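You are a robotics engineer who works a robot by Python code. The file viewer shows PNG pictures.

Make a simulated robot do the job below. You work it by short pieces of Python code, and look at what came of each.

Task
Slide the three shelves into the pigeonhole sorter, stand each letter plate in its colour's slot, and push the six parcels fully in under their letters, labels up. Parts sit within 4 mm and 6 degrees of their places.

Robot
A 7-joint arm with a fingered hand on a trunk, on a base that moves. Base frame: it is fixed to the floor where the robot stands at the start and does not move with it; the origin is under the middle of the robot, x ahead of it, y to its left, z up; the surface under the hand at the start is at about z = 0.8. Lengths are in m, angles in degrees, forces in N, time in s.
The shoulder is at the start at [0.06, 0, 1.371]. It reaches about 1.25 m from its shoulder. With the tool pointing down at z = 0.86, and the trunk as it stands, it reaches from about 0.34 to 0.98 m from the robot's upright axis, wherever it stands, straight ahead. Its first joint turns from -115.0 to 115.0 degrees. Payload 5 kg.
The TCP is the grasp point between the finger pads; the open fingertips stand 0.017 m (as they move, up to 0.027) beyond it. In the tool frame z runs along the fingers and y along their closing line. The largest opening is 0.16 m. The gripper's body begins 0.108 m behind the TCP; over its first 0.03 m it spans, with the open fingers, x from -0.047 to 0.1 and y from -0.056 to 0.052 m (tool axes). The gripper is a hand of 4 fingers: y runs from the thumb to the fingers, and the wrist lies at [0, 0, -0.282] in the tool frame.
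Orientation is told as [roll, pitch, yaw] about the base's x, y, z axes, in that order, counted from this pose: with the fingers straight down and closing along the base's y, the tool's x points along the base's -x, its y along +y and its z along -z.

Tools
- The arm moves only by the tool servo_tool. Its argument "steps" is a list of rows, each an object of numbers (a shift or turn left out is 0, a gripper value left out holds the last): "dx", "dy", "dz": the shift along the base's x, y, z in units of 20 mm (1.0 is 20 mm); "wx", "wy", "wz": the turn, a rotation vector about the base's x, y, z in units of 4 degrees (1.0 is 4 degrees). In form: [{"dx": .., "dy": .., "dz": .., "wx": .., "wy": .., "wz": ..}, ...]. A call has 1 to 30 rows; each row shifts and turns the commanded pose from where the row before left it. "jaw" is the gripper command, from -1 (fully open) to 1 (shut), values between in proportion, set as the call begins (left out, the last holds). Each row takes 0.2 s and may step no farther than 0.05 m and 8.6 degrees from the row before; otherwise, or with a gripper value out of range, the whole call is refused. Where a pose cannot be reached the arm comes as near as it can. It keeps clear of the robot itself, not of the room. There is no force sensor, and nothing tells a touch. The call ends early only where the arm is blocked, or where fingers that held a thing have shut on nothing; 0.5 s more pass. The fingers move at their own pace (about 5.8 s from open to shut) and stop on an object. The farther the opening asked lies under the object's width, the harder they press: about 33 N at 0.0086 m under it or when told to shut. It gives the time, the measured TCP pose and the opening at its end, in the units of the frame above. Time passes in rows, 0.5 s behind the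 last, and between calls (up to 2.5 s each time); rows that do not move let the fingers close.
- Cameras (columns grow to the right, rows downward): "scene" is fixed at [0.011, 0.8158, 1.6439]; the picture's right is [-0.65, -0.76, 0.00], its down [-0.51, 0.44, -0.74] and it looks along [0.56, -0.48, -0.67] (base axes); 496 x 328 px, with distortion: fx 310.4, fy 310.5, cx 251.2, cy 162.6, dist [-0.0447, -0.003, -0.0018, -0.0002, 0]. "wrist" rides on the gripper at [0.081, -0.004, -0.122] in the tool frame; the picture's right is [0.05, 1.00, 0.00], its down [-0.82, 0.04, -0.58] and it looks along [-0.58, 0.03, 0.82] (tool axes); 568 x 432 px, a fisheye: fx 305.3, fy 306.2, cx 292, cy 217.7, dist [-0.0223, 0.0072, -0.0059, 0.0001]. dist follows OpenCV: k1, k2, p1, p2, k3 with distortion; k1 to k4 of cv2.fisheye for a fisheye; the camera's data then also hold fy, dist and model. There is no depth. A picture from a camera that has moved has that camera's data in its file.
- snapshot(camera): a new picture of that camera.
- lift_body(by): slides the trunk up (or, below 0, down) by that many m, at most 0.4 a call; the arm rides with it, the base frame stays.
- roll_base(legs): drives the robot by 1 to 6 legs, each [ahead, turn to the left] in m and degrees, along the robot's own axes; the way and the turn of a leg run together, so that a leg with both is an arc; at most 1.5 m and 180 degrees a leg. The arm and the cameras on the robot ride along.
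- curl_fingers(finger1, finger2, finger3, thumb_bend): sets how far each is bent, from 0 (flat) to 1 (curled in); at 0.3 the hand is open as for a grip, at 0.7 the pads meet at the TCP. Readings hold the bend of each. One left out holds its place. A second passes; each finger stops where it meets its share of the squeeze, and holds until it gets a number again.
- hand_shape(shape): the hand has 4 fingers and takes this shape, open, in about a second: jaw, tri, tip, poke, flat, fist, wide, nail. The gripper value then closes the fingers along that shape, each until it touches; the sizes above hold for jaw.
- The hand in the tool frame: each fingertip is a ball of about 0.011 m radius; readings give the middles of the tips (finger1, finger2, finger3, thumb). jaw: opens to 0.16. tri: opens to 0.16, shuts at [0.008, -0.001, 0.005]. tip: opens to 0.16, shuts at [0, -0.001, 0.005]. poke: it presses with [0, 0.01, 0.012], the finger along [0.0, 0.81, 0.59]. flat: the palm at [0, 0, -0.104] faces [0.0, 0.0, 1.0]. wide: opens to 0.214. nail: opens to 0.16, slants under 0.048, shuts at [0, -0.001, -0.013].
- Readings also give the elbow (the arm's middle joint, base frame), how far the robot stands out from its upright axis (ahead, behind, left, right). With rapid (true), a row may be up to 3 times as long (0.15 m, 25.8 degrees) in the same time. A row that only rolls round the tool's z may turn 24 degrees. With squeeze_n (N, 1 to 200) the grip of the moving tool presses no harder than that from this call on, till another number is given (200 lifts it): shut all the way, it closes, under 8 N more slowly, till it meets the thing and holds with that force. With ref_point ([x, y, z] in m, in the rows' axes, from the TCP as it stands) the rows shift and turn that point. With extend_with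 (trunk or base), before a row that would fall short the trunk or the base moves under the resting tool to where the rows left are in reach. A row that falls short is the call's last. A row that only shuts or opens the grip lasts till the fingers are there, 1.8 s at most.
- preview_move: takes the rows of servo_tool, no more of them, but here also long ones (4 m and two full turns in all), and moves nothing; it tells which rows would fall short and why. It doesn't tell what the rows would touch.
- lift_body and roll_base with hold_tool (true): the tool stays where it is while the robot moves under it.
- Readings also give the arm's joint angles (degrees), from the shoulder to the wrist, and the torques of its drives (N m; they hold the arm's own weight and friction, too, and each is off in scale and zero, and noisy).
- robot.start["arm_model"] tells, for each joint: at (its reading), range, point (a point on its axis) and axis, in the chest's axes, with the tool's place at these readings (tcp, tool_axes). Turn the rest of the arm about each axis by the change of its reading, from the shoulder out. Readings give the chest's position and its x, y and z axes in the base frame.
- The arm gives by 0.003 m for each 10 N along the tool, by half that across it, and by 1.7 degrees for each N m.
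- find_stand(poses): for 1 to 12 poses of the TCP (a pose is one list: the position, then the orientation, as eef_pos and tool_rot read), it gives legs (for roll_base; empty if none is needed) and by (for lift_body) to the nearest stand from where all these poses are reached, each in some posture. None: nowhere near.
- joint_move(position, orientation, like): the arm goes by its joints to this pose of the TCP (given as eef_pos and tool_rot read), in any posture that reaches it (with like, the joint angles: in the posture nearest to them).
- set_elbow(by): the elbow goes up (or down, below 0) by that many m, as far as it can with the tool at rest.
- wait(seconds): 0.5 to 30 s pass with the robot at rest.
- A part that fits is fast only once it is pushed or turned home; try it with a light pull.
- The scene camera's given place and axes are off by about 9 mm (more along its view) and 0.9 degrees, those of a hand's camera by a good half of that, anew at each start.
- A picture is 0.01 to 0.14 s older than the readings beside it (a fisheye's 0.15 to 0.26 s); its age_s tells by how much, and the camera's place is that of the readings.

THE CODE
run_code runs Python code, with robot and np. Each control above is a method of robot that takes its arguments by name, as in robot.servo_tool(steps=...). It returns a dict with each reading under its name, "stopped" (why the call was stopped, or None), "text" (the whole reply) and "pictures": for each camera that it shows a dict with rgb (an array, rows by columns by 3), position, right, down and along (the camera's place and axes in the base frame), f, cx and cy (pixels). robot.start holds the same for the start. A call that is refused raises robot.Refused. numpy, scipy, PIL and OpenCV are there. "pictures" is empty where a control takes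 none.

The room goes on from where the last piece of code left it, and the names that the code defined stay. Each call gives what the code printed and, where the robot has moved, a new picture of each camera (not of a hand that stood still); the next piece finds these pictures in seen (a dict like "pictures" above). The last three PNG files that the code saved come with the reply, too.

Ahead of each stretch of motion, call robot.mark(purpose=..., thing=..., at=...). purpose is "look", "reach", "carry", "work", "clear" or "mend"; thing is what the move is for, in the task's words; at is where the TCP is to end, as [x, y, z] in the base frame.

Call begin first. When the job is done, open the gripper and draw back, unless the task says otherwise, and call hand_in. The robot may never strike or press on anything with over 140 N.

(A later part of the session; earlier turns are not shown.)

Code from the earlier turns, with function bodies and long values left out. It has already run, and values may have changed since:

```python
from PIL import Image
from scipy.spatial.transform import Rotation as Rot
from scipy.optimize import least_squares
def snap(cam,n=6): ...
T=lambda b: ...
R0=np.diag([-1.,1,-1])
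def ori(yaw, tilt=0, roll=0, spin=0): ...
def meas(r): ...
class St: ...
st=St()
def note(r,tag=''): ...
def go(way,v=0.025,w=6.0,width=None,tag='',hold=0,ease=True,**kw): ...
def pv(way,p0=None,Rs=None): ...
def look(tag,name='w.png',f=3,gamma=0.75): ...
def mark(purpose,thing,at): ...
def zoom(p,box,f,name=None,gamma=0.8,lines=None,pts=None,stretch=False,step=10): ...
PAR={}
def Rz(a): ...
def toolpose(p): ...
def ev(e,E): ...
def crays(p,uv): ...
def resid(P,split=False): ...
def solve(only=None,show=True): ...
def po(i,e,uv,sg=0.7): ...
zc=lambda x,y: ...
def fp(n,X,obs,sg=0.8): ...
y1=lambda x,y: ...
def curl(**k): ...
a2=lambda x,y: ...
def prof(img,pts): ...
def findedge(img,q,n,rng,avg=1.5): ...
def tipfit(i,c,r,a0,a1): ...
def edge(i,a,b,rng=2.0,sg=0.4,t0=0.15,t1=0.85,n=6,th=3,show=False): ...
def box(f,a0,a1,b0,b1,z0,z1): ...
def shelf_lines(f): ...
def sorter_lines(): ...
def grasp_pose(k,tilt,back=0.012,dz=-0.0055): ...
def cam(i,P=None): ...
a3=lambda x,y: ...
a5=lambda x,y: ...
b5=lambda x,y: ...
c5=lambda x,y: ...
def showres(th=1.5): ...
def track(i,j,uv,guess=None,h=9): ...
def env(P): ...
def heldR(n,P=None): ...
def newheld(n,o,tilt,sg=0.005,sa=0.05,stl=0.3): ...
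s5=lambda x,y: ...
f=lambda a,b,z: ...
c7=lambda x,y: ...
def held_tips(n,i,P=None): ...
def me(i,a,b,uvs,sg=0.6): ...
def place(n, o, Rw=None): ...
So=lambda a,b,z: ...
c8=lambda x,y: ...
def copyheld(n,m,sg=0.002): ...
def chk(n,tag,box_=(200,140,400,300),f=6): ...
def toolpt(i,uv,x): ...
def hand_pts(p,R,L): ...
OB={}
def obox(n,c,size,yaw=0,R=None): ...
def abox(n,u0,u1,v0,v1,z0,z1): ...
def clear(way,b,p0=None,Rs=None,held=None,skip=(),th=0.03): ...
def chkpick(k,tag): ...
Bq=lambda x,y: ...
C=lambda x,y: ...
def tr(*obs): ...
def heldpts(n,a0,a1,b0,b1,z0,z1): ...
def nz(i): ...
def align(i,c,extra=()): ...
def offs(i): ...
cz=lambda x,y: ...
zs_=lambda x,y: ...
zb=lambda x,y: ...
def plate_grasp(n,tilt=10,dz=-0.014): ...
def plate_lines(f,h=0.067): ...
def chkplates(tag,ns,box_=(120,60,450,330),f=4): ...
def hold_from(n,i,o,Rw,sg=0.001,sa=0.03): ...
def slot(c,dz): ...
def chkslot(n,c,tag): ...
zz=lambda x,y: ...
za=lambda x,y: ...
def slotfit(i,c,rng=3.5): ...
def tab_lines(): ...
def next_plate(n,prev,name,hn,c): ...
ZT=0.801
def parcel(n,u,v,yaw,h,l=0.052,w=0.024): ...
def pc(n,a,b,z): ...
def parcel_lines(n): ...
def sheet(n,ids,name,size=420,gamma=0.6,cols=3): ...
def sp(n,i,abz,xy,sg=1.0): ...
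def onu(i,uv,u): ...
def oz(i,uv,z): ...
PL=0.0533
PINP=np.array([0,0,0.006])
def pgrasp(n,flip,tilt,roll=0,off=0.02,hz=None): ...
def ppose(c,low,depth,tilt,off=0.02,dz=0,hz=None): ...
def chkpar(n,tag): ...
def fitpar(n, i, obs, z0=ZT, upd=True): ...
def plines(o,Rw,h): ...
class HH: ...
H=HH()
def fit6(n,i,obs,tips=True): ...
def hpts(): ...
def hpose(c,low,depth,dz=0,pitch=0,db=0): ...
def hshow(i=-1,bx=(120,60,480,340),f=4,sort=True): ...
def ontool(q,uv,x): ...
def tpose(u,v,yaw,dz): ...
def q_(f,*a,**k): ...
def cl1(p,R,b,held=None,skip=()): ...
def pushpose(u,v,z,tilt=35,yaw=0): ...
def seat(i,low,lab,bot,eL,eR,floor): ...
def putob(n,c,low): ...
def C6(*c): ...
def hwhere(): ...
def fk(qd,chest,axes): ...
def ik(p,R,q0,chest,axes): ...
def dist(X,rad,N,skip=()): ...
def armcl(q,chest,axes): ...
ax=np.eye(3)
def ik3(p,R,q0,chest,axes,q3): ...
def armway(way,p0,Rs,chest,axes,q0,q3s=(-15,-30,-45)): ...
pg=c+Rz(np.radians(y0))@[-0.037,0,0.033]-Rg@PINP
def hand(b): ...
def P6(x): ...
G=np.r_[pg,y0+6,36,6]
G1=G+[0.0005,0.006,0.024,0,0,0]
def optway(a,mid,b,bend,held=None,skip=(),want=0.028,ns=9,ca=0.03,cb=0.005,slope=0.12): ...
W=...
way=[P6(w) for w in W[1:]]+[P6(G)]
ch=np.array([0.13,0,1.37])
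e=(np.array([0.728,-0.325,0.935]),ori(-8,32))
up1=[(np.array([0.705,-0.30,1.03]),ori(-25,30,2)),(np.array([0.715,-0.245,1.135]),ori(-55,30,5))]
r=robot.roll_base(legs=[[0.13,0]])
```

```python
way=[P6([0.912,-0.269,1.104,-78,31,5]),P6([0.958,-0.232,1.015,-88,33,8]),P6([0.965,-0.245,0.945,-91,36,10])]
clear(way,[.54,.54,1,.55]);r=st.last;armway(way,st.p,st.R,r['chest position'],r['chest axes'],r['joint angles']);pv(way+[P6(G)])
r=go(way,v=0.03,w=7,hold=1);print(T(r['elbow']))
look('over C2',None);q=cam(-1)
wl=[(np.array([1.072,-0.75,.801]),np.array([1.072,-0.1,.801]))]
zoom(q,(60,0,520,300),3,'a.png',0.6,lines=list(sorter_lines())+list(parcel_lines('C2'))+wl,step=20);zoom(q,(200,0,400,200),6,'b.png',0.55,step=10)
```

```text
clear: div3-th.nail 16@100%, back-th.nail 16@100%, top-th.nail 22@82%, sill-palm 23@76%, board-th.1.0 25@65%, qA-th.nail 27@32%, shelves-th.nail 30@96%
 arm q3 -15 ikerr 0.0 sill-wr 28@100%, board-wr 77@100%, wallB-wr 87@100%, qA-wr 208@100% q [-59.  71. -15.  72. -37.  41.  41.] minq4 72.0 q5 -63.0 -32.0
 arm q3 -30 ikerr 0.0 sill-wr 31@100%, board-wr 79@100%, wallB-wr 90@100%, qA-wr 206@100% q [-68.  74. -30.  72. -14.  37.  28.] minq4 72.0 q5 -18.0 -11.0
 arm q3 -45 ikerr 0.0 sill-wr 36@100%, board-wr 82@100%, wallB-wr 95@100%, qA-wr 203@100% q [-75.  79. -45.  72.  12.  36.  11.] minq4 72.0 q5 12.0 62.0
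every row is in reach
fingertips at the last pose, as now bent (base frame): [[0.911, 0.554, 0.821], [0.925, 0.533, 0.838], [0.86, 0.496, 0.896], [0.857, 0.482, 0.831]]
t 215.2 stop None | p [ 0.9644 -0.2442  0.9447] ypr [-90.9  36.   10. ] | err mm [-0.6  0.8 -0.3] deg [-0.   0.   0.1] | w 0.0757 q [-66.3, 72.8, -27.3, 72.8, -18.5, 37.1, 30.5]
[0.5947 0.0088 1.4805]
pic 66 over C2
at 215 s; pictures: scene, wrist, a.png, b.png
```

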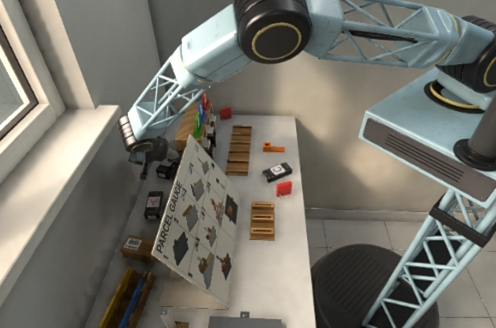

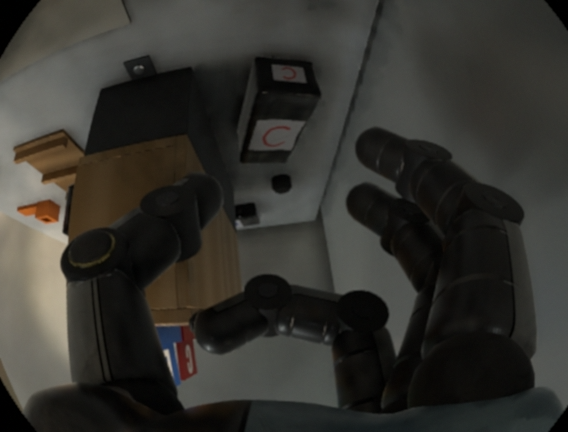

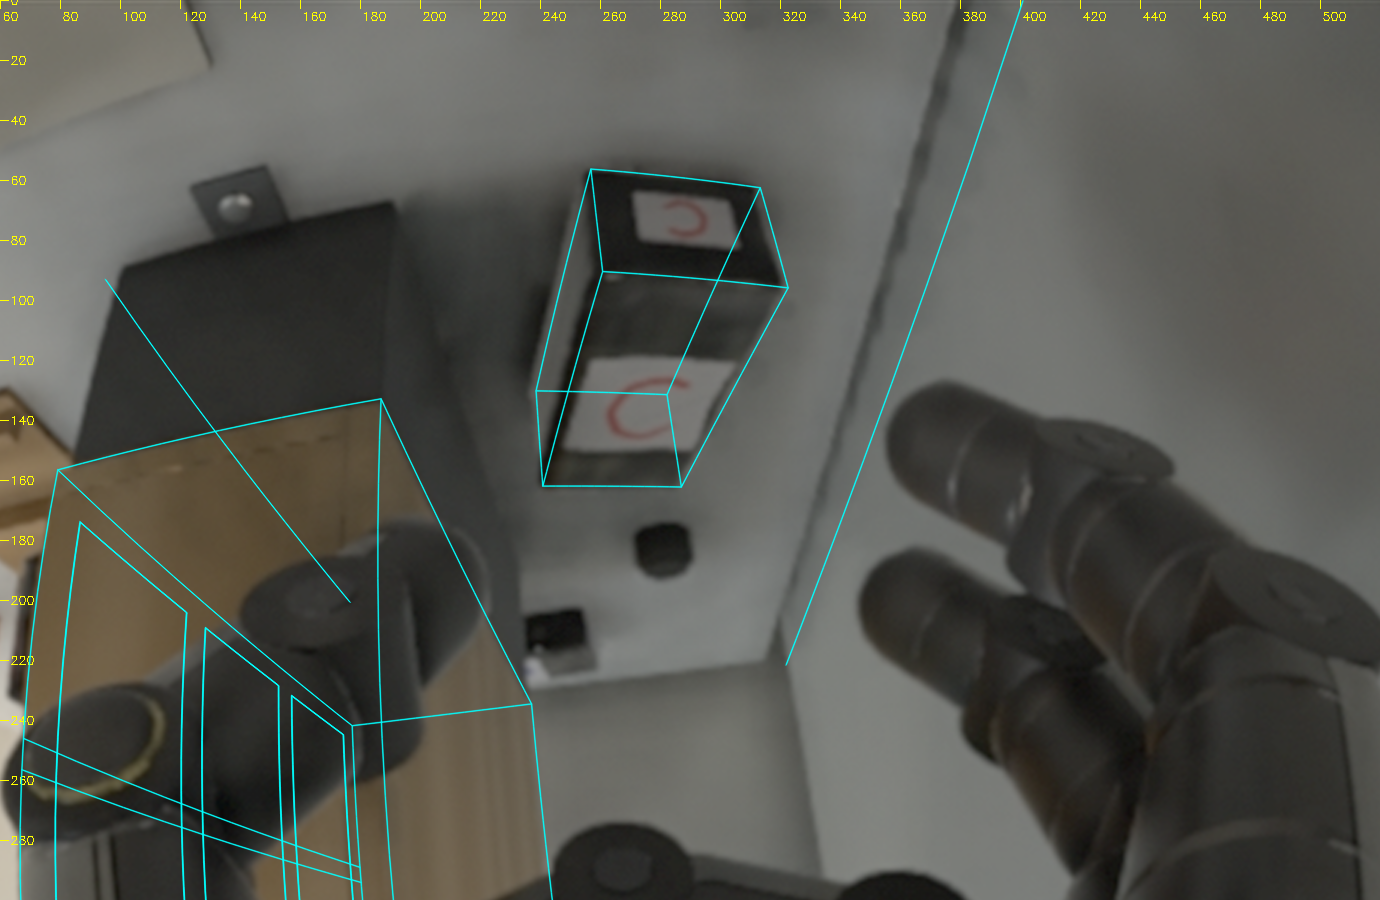

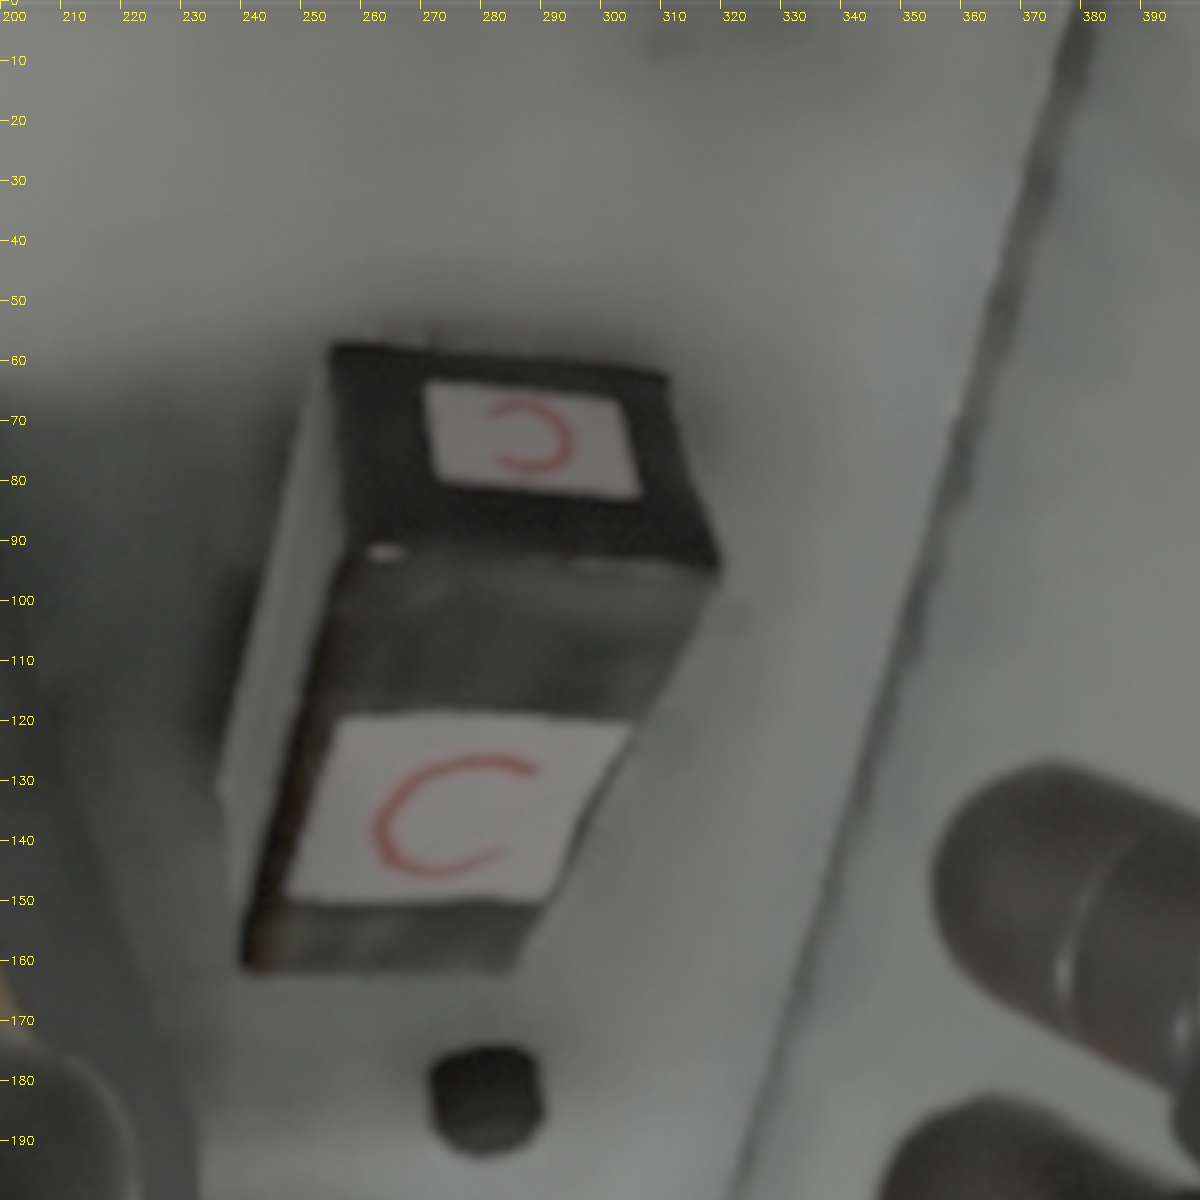

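```python
fitpar('C2',66,C6((254.5,56.5),(311.5,62),(258.5,91),(320.5,95),(240,162.5),(285,162.5)))
k=oz(66,(281,185),0.81);print('knob',k,[oz(66,uv,0.801) for uv in((376,8),(352,93),(331,168))])
OB['knob']=(k,np.array([.016,.016,.014]),np.eye(3))
ims=[]
for i,bx in ((66,(290,180,370,310)),(65,(230,170,310,300))):
    ims.append(zoom(cam(i),bx,7,None,0.8,lines=[(np.array([u,-0.75,.75]),np.array([u,-0.75,1.2])) for u in(1.056,1.074)],step=10,stretch=True))
Image.fromarray(np.hstack(ims)).save('a.png')
s=snap('scene');q=cam(s);c_,h_,_=OB['sill'];r=st.last;P,A,tcp,TR=fk(r['joint angles'],r['chest position'],r['chest axes'])
zoom(q,(60,60,230,230),6,'b.png',0.7,lines=list(box(lambda a,b,z:c_+h_*[a,b,z],-1,1,-1,1,-1,1))+[(np.array([u,-0.75,.75]),np.array([u,-0.75,1.2])) for u in(1.056,1.074)]+[(P[5]-0.046*A[5],P[5]+0.046*A[5])],step=10)
```

```text
C2 [ 0.9707 -0.3317] yaw -104.1 dz 0.0009 res 0.7
knob [ 0.9801 -0.5138  0.81  ] [array([ 1.0535, -0.2274,  0.801 ]), array([ 1.053 , -0.3316,  0.801 ]), array([ 1.0543, -0.4941,  0.801 ])]
at 215 s; pictures: a.png, b.png
```

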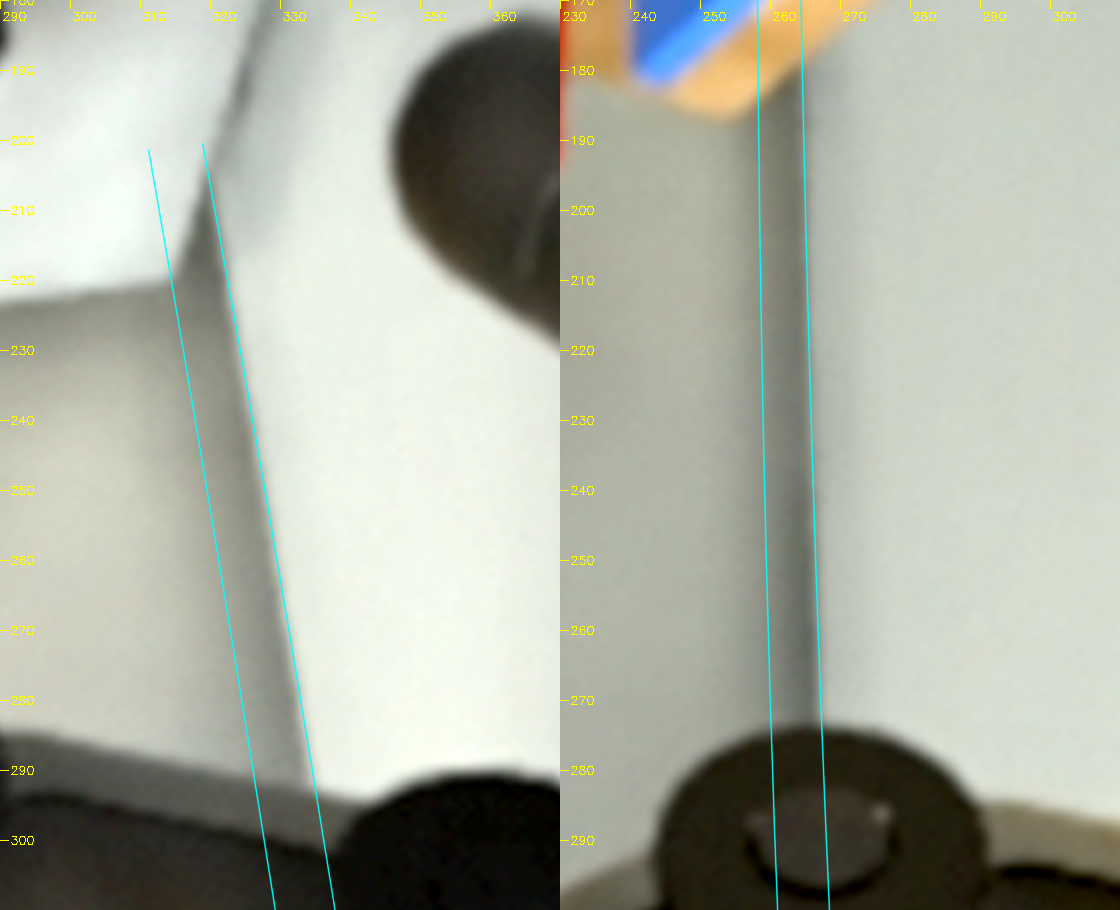

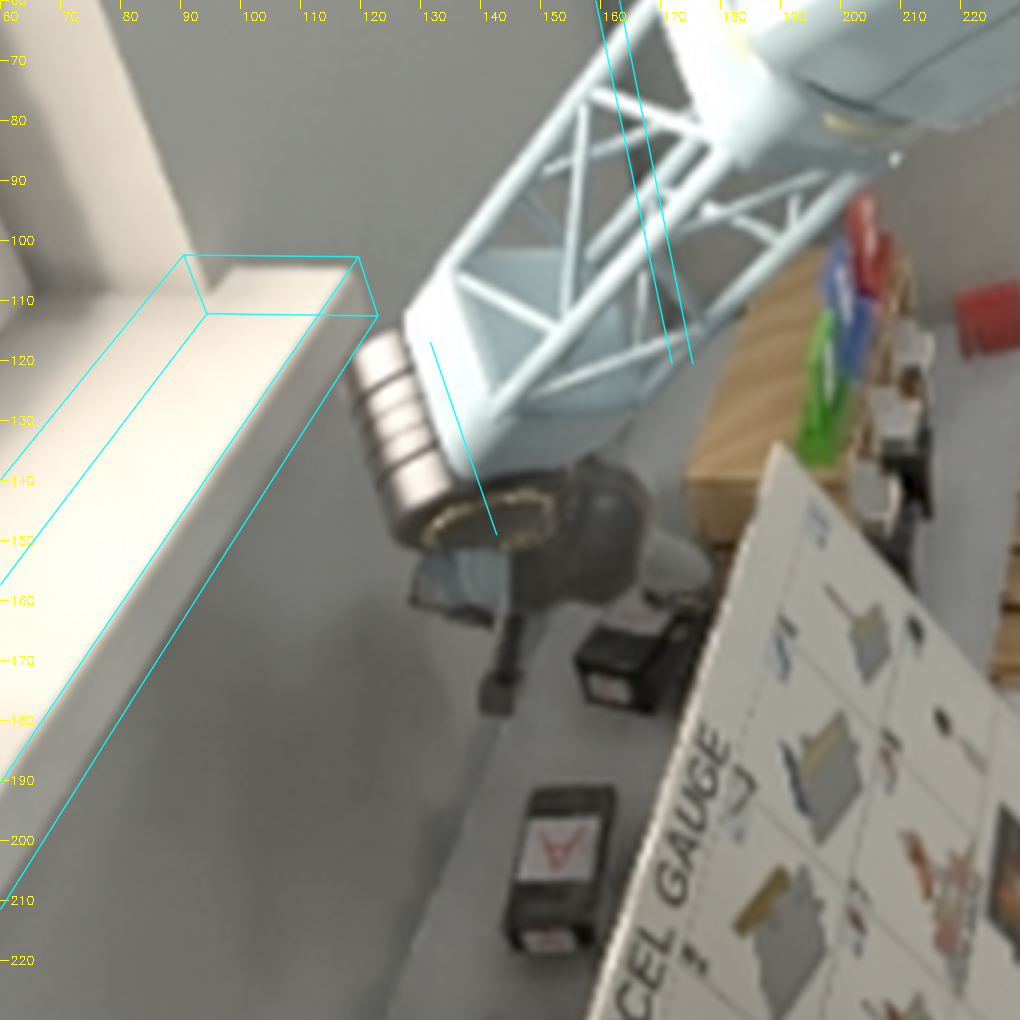

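```python
y0=np.degrees(PAR['C2_y']);c=np.array([PAR['C2_u'],PAR['C2_v'],ZT])
OB['C2']=(c+[0,0,0.0205],np.array([0.054,0.0248,0.0205]),Rz(np.radians(y0)))
Rg=ori(y0+5.5,37,5.5);pg=c+Rz(np.radians(y0))@[-0.036,0,0.034]-Rg@PINP;print(pg)
way=[P6([0.970,-0.262,0.897,-94,39,9]),(pg+[0.0003,0.007,0.024],ori(y0+6,39,6.5)),(pg,Rg)]
m=clear(way,[.54,.54,1,.55]);r=st.last;armway(way,st.p,st.R,r['chest position'],r['chest axes'],r['joint angles'],(-20,-30))
if m>0.004:
    r=go(way[:2],v=0.016,w=3,hold=1)
    look('just over C2',None);q=cam(-1)
    zoom(q,(60,0,560,330),3,'a.png',0.55,lines=list(sorter_lines())+list(parcel_lines('C2')),step=20)
    Rp=Rz(PAR['C2_y']);print([Rp.T@(q['tp']+q['tR']@t-c) for t in q['tips'][[0,1,3]]])
```

```text
[ 0.9796 -0.2932  0.8398]
clear: C2-th.3.0 6@100%, table-f1.nail 6@100%, plinth-th.1.5 7@100%, wallB-f1.1.0 7@100%, div3-th.1.2 9@100%, back-th.1.2 9@100%, sill-wrist 15@30%, A1-th.nail 28@55%, top-f3.3.0 30@15%
 arm q3 -20 ikerr 0.0 sill-wr 15@50%, wallB-wr 34@100%, board-fore 39@100%, board-wr 64@33% q [-56.  87. -20.  50. -22.  51.  33.] minq4 50.0 q5 -30.0 -22.0
 arm q3 -30 ikerr 0.0 sill-wr 17@50%, board-fore 35@100%, wallB-wr 36@100%, board-wr 66@33% q [-60.  89. -30.  50.  -8.  50.  27.] minq4 50.0 q5 -15.0 -8.0
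t 217.3 stop None | p [ 0.9803 -0.2857  0.8634] ypr [-98.2  38.8   6.3] | err mm [ 0.4  0.5 -0.4] deg [ 0.3  0.2 -0.1] | w 0.0757 q [-60.0, 86.0, -26.4, 52.8, -15.9, 50.4, 31.3]
pic 67 just over C2
[array([-0.0712,  0.0409,  0.0457]), array([-0.0478,  0.041 ,  0.0624]), array([-0.0399, -0.0449,  0.0563])]
at 217 s; pictures: scene, wrist, a.png
```

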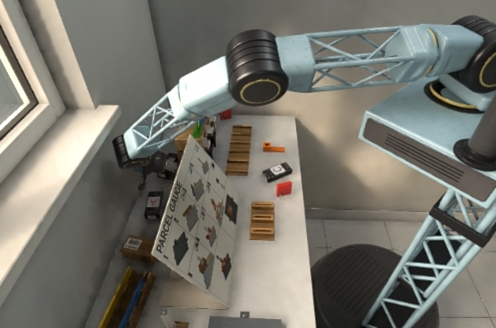

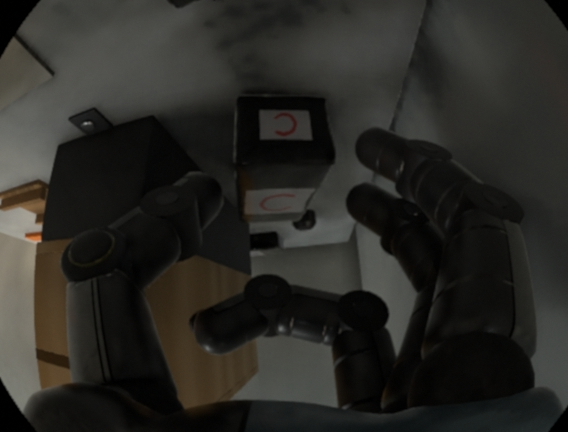

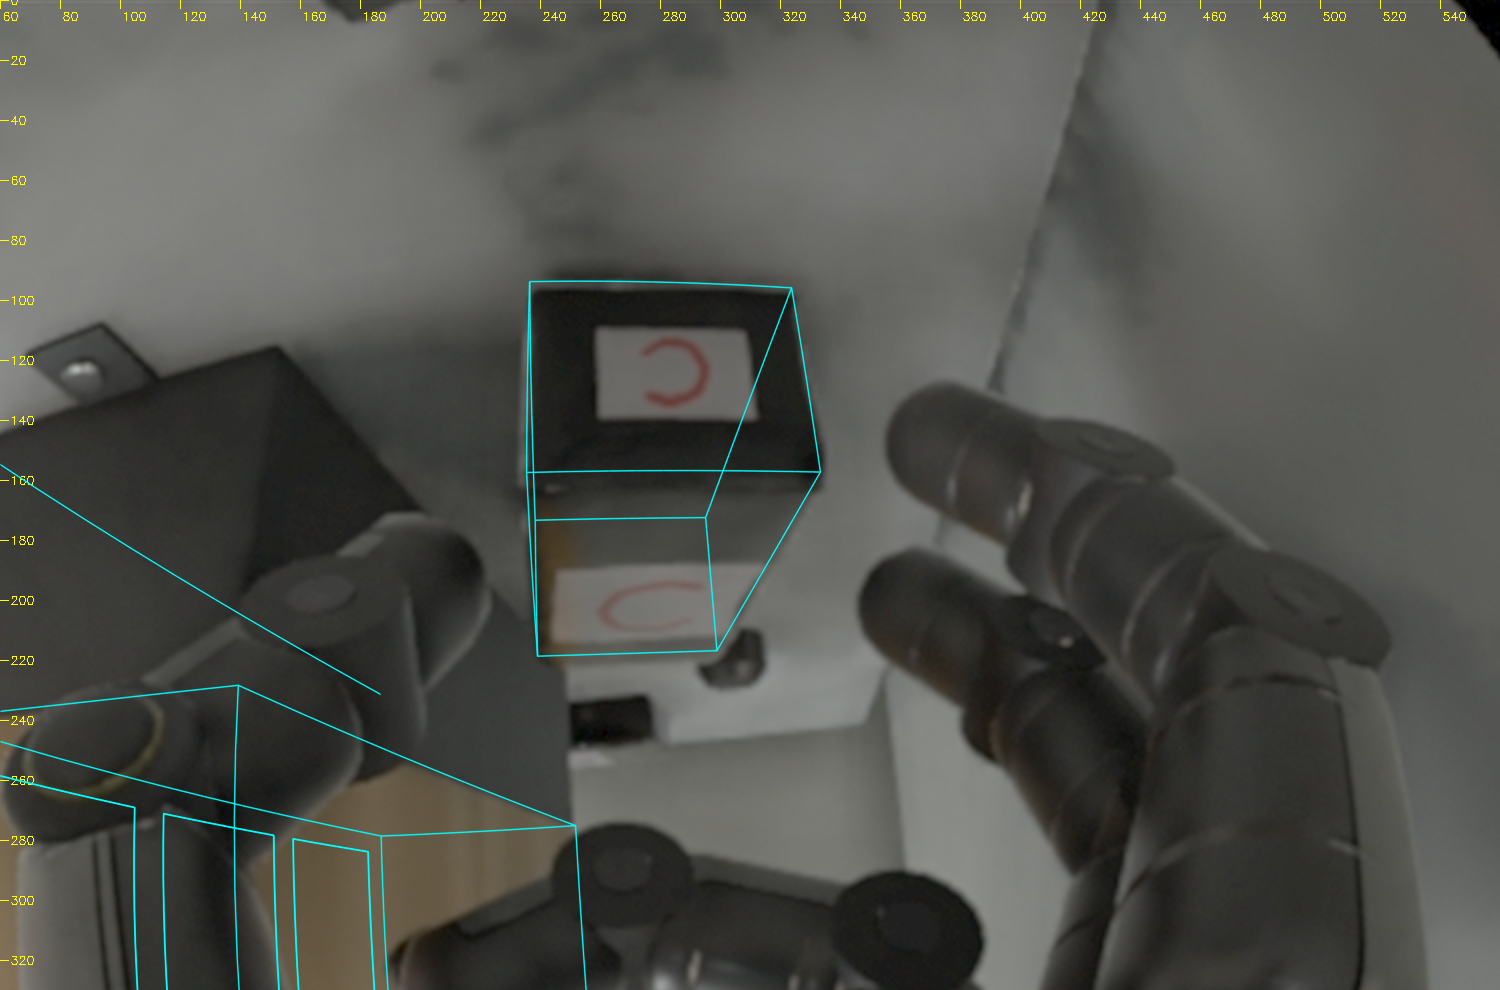

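```python
r=go([(pg+[0.001,0,0.0005],Rg)],v=0.008,w=2);print(r['joint torques'])
curl(finger2=0.72,thumb_bend=0.58)
r=robot.wait(seconds=0.5);note(r,'wait');print(r['fingertips'],r['bend'])
chkpar('C2','gripped C2');zoom(cam(-1),(120,60,480,340),4,'b.png',0.5,step=20)
```

```text
t 218.8 stop None | p [ 0.981  -0.2927  0.8386] ypr [-98.5  37.1   5.6] | err mm [ 0.4  0.5 -1.7] deg [-0.1 -0.1  0.1] | w 0.0757 q [-58.0, 88.1, -25.1, 50.1, -15.3, 50.2, 30.0]
[0.78, -64.69, -7.3, -11.83, -0.99, -0.01, 0.24]
t 220.0 stop None | p [ 0.9802 -0.2942  0.8391] ypr [-98.3  37.    5.8] | err mm [-0.4 -1.  -1.2] deg [-0.1 -0.3  0.3] | w 0.0722 q [-58.0, 88.0, -25.1, 50.3, -15.3, 50.1, 30.1]
  tips [[0.0292, 0.0433, 0.0057], [-0.0005, 0.0333, 0.0086], [-0.0299, -0.0252, -0.0532], [-0.0006, -0.039, 0.004]] bend [0.54, 0.58, 1.0, 0.57]
t 220.5 stop None | p [ 0.9801 -0.2941  0.8392] ypr [-98.4  37.    5.8] | err mm [-0.4 -0.9 -1.1] deg [-0.1 -0.3  0.2] | w 0.0713 q [-58.1, 88.0, -25.2, 50.3, -15.3, 50.1, 30.1]
[[0.0292, 0.0433, 0.0057], [0.0005, 0.034, 0.0093], [-0.0299, -0.0252, -0.0532], [-0.0005, -0.038, 0.004]] [0.54, 0.58, 1.0, 0.57]
pic 68 gripped C2
[array([-0.0383,  0.035 ,  0.035 ]), array([-0.0336, -0.037 ,  0.0325])]
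at 221 s; pictures: scene, wrist, a.png, b.png
```

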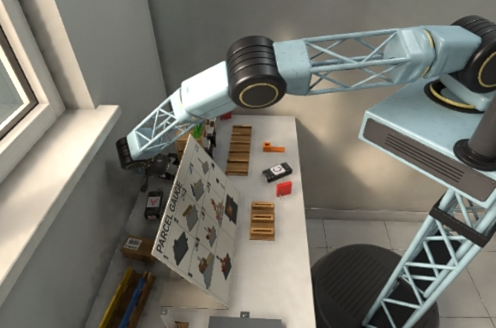

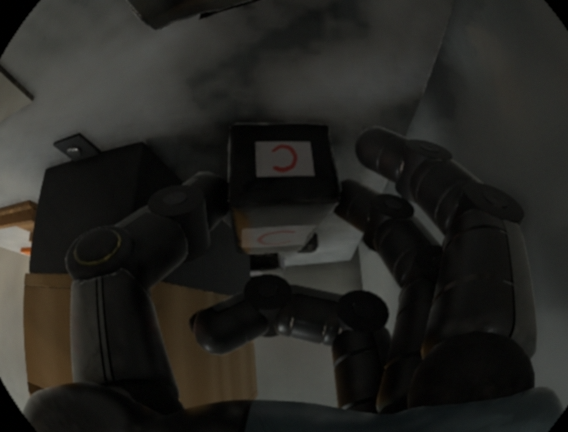

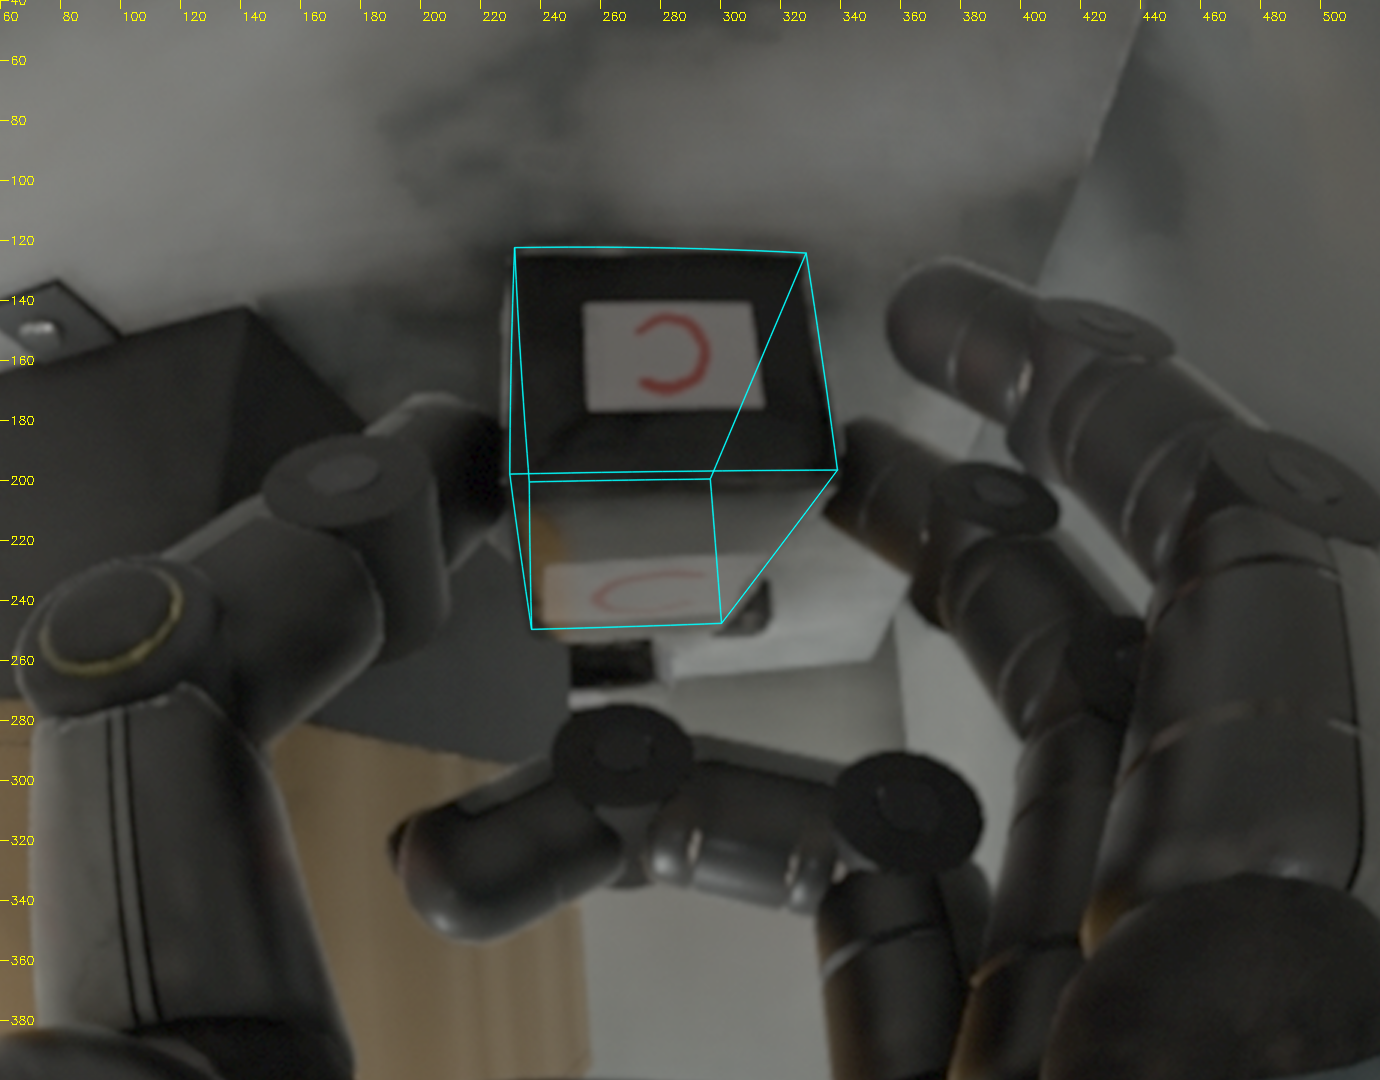

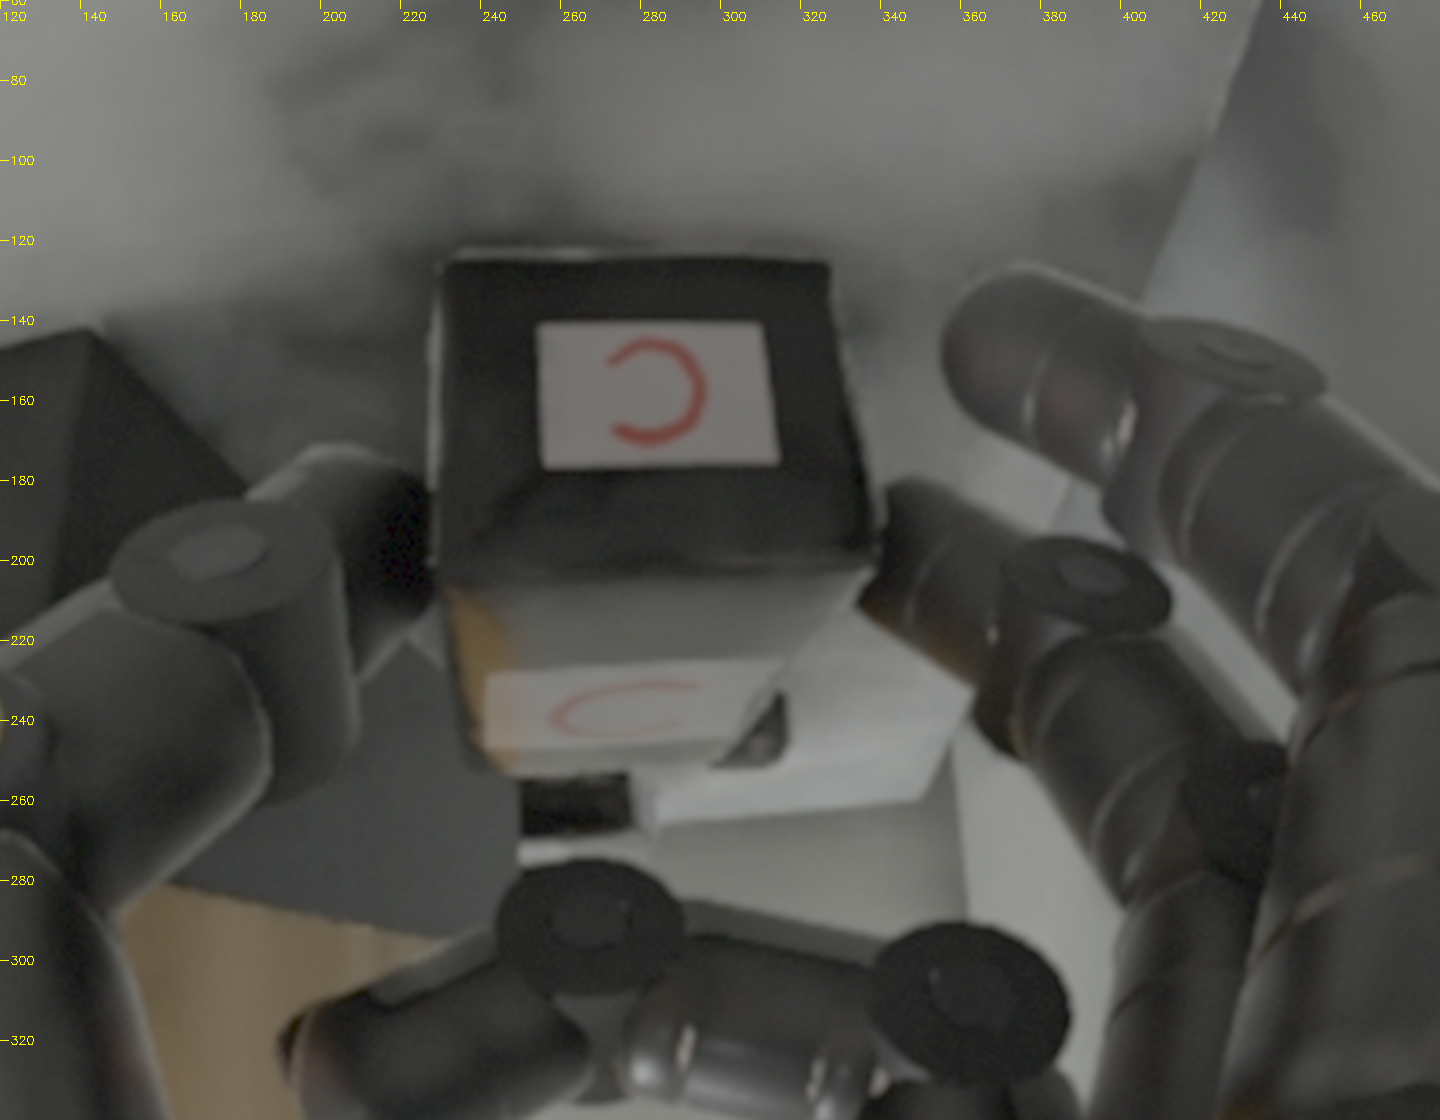

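```python
fit6('C2',68,C6((229.5,123),(328,124.5),(228,203),(339,201),(238,254),(300,251)))
OB.pop('C2',None)
mark('carry','tall parcel C',hpose(-1,True,0.068,0.002)[0])
r=go([(pg+[0.001,0.007,0.025],ori(y0+6.5,39,6.5))],v=0.009,w=3,hold=1);print(r['fingertips'],r['bend'])
look('lifted C2',None);hshow(sort=False)
```

```text
C2 o [ 0.9709 -0.3274  0.8048] yaw,pitch(down+),roll [-103.7    0.    -0.2] res 0.8 tips [array([-0.0337,  0.036 ,  0.0313]), array([-0.0296, -0.036 ,  0.0286])]
t 221.7 stop None | p [ 0.9806 -0.2878  0.8652] ypr [-97.7  39.    6.2] | err mm [ 0.1 -1.6  0.4] deg [ 0.1  0.3 -0.1] | w 0.0705 q [-60.0, 85.9, -26.5, 53.2, -16.2, 50.0, 31.0]
[[0.0292, 0.0433, 0.0057], [0.0, 0.0349, 0.0092], [-0.0299, -0.0252, -0.0532], [0.0002, -0.0369, 0.0037]] [0.54, 0.57, 1.0, 0.58]
pic 69 lifted C2
at 222 s; pictures: scene, wrist, a.png, b.png
```

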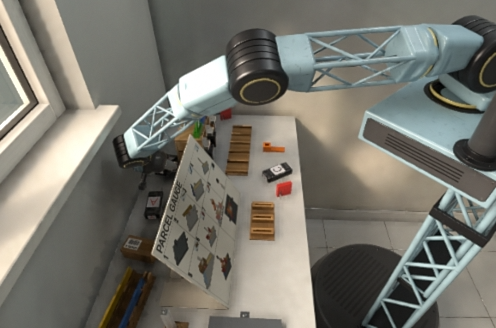

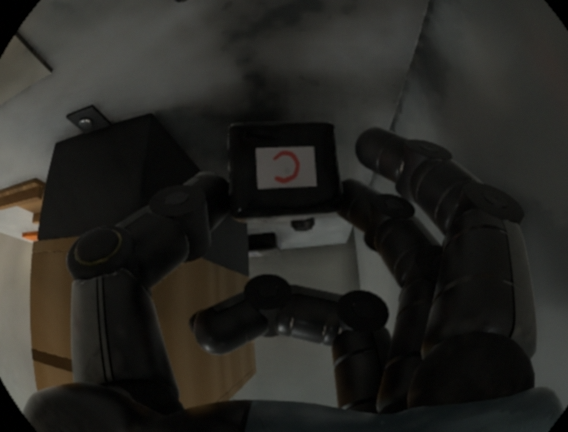

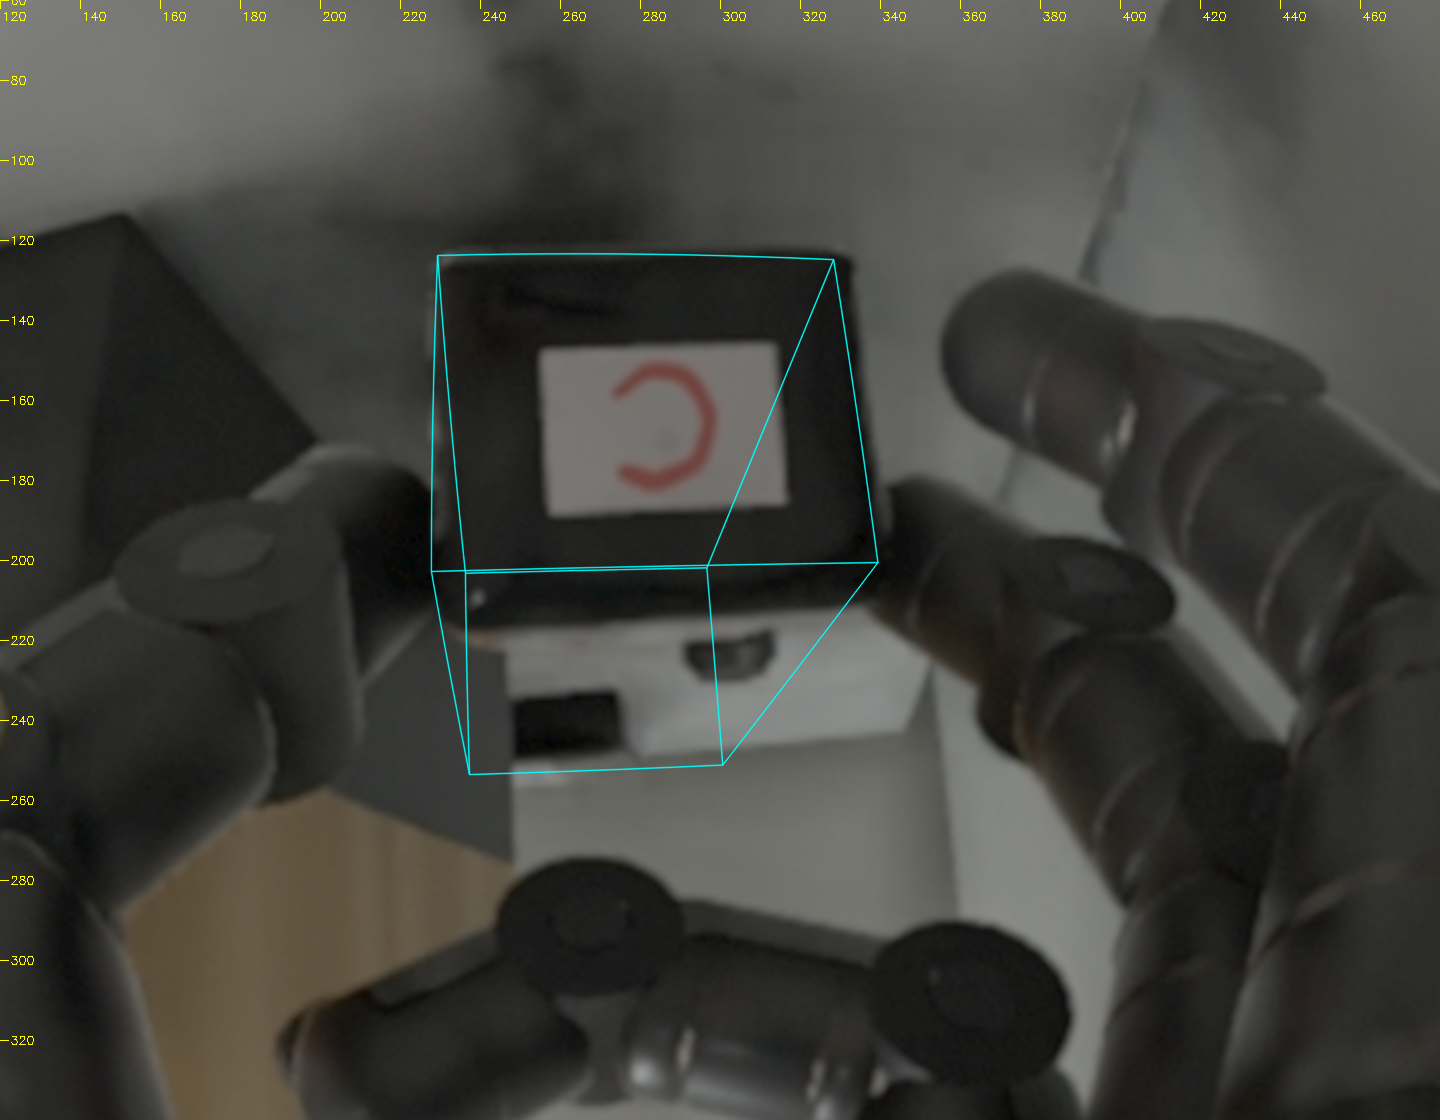

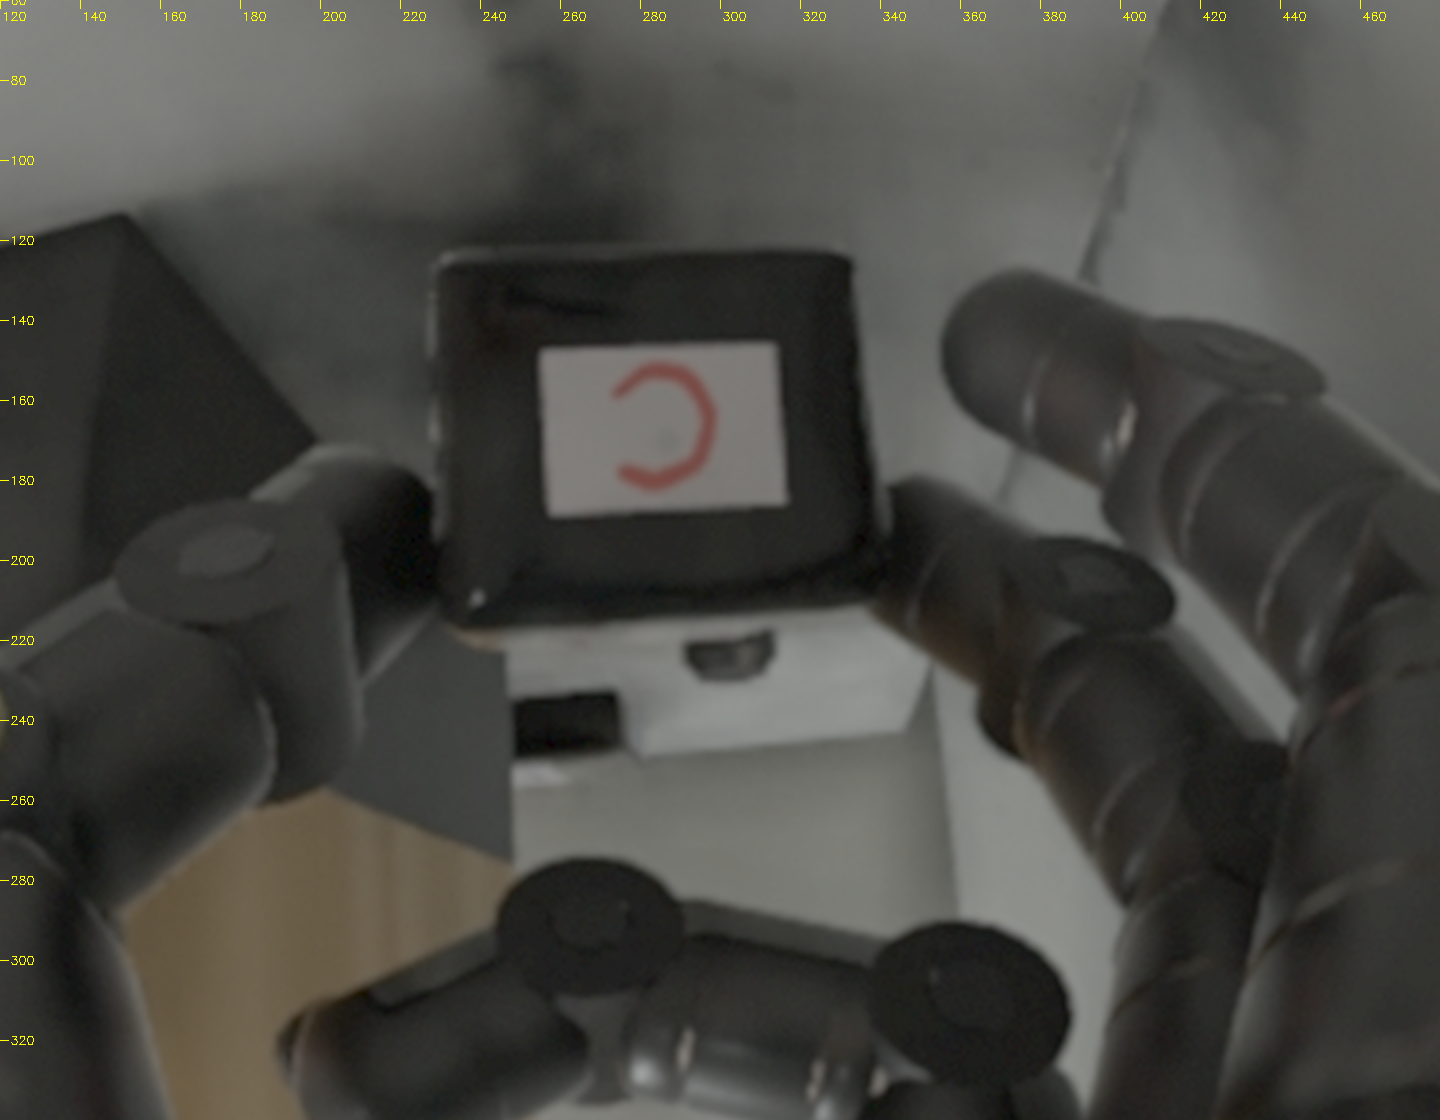

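```python
Hlev=(H.t.copy(),H.R.copy())
o,Rw=fit6('C2',69,C6((229,124),(333,123.5),(229.5,218),(340,210),(241,223)))
q=cam(69);print([np.round(Rw.T@(q['tp']+q['tR']@t-o),4) for t in q['tips']], [ (o+Rw@[PL,b*.0242,0]).round(4) for b in(-1,1)])
hshow(69,sort=False)
```

```text
C2 o [ 0.9748 -0.3131  0.8224] yaw,pitch(down+),roll [-101.5   13.8   -0.6] res 1.9 tips [array([-0.0324,  0.0359,  0.0333]), array([-0.0304, -0.036 ,  0.0293])]
[array([-0.0537,  0.0445,  0.0131]), array([-0.0324,  0.0359,  0.0333]), array([-0.0578, -0.0326,  0.0886]), array([-0.0304, -0.036 ,  0.0293])] [array([ 0.9408, -0.359 ,  0.81  ]), array([ 0.9882, -0.3686,  0.8095])]
at 222 s; pictures: a.png, b.png
```

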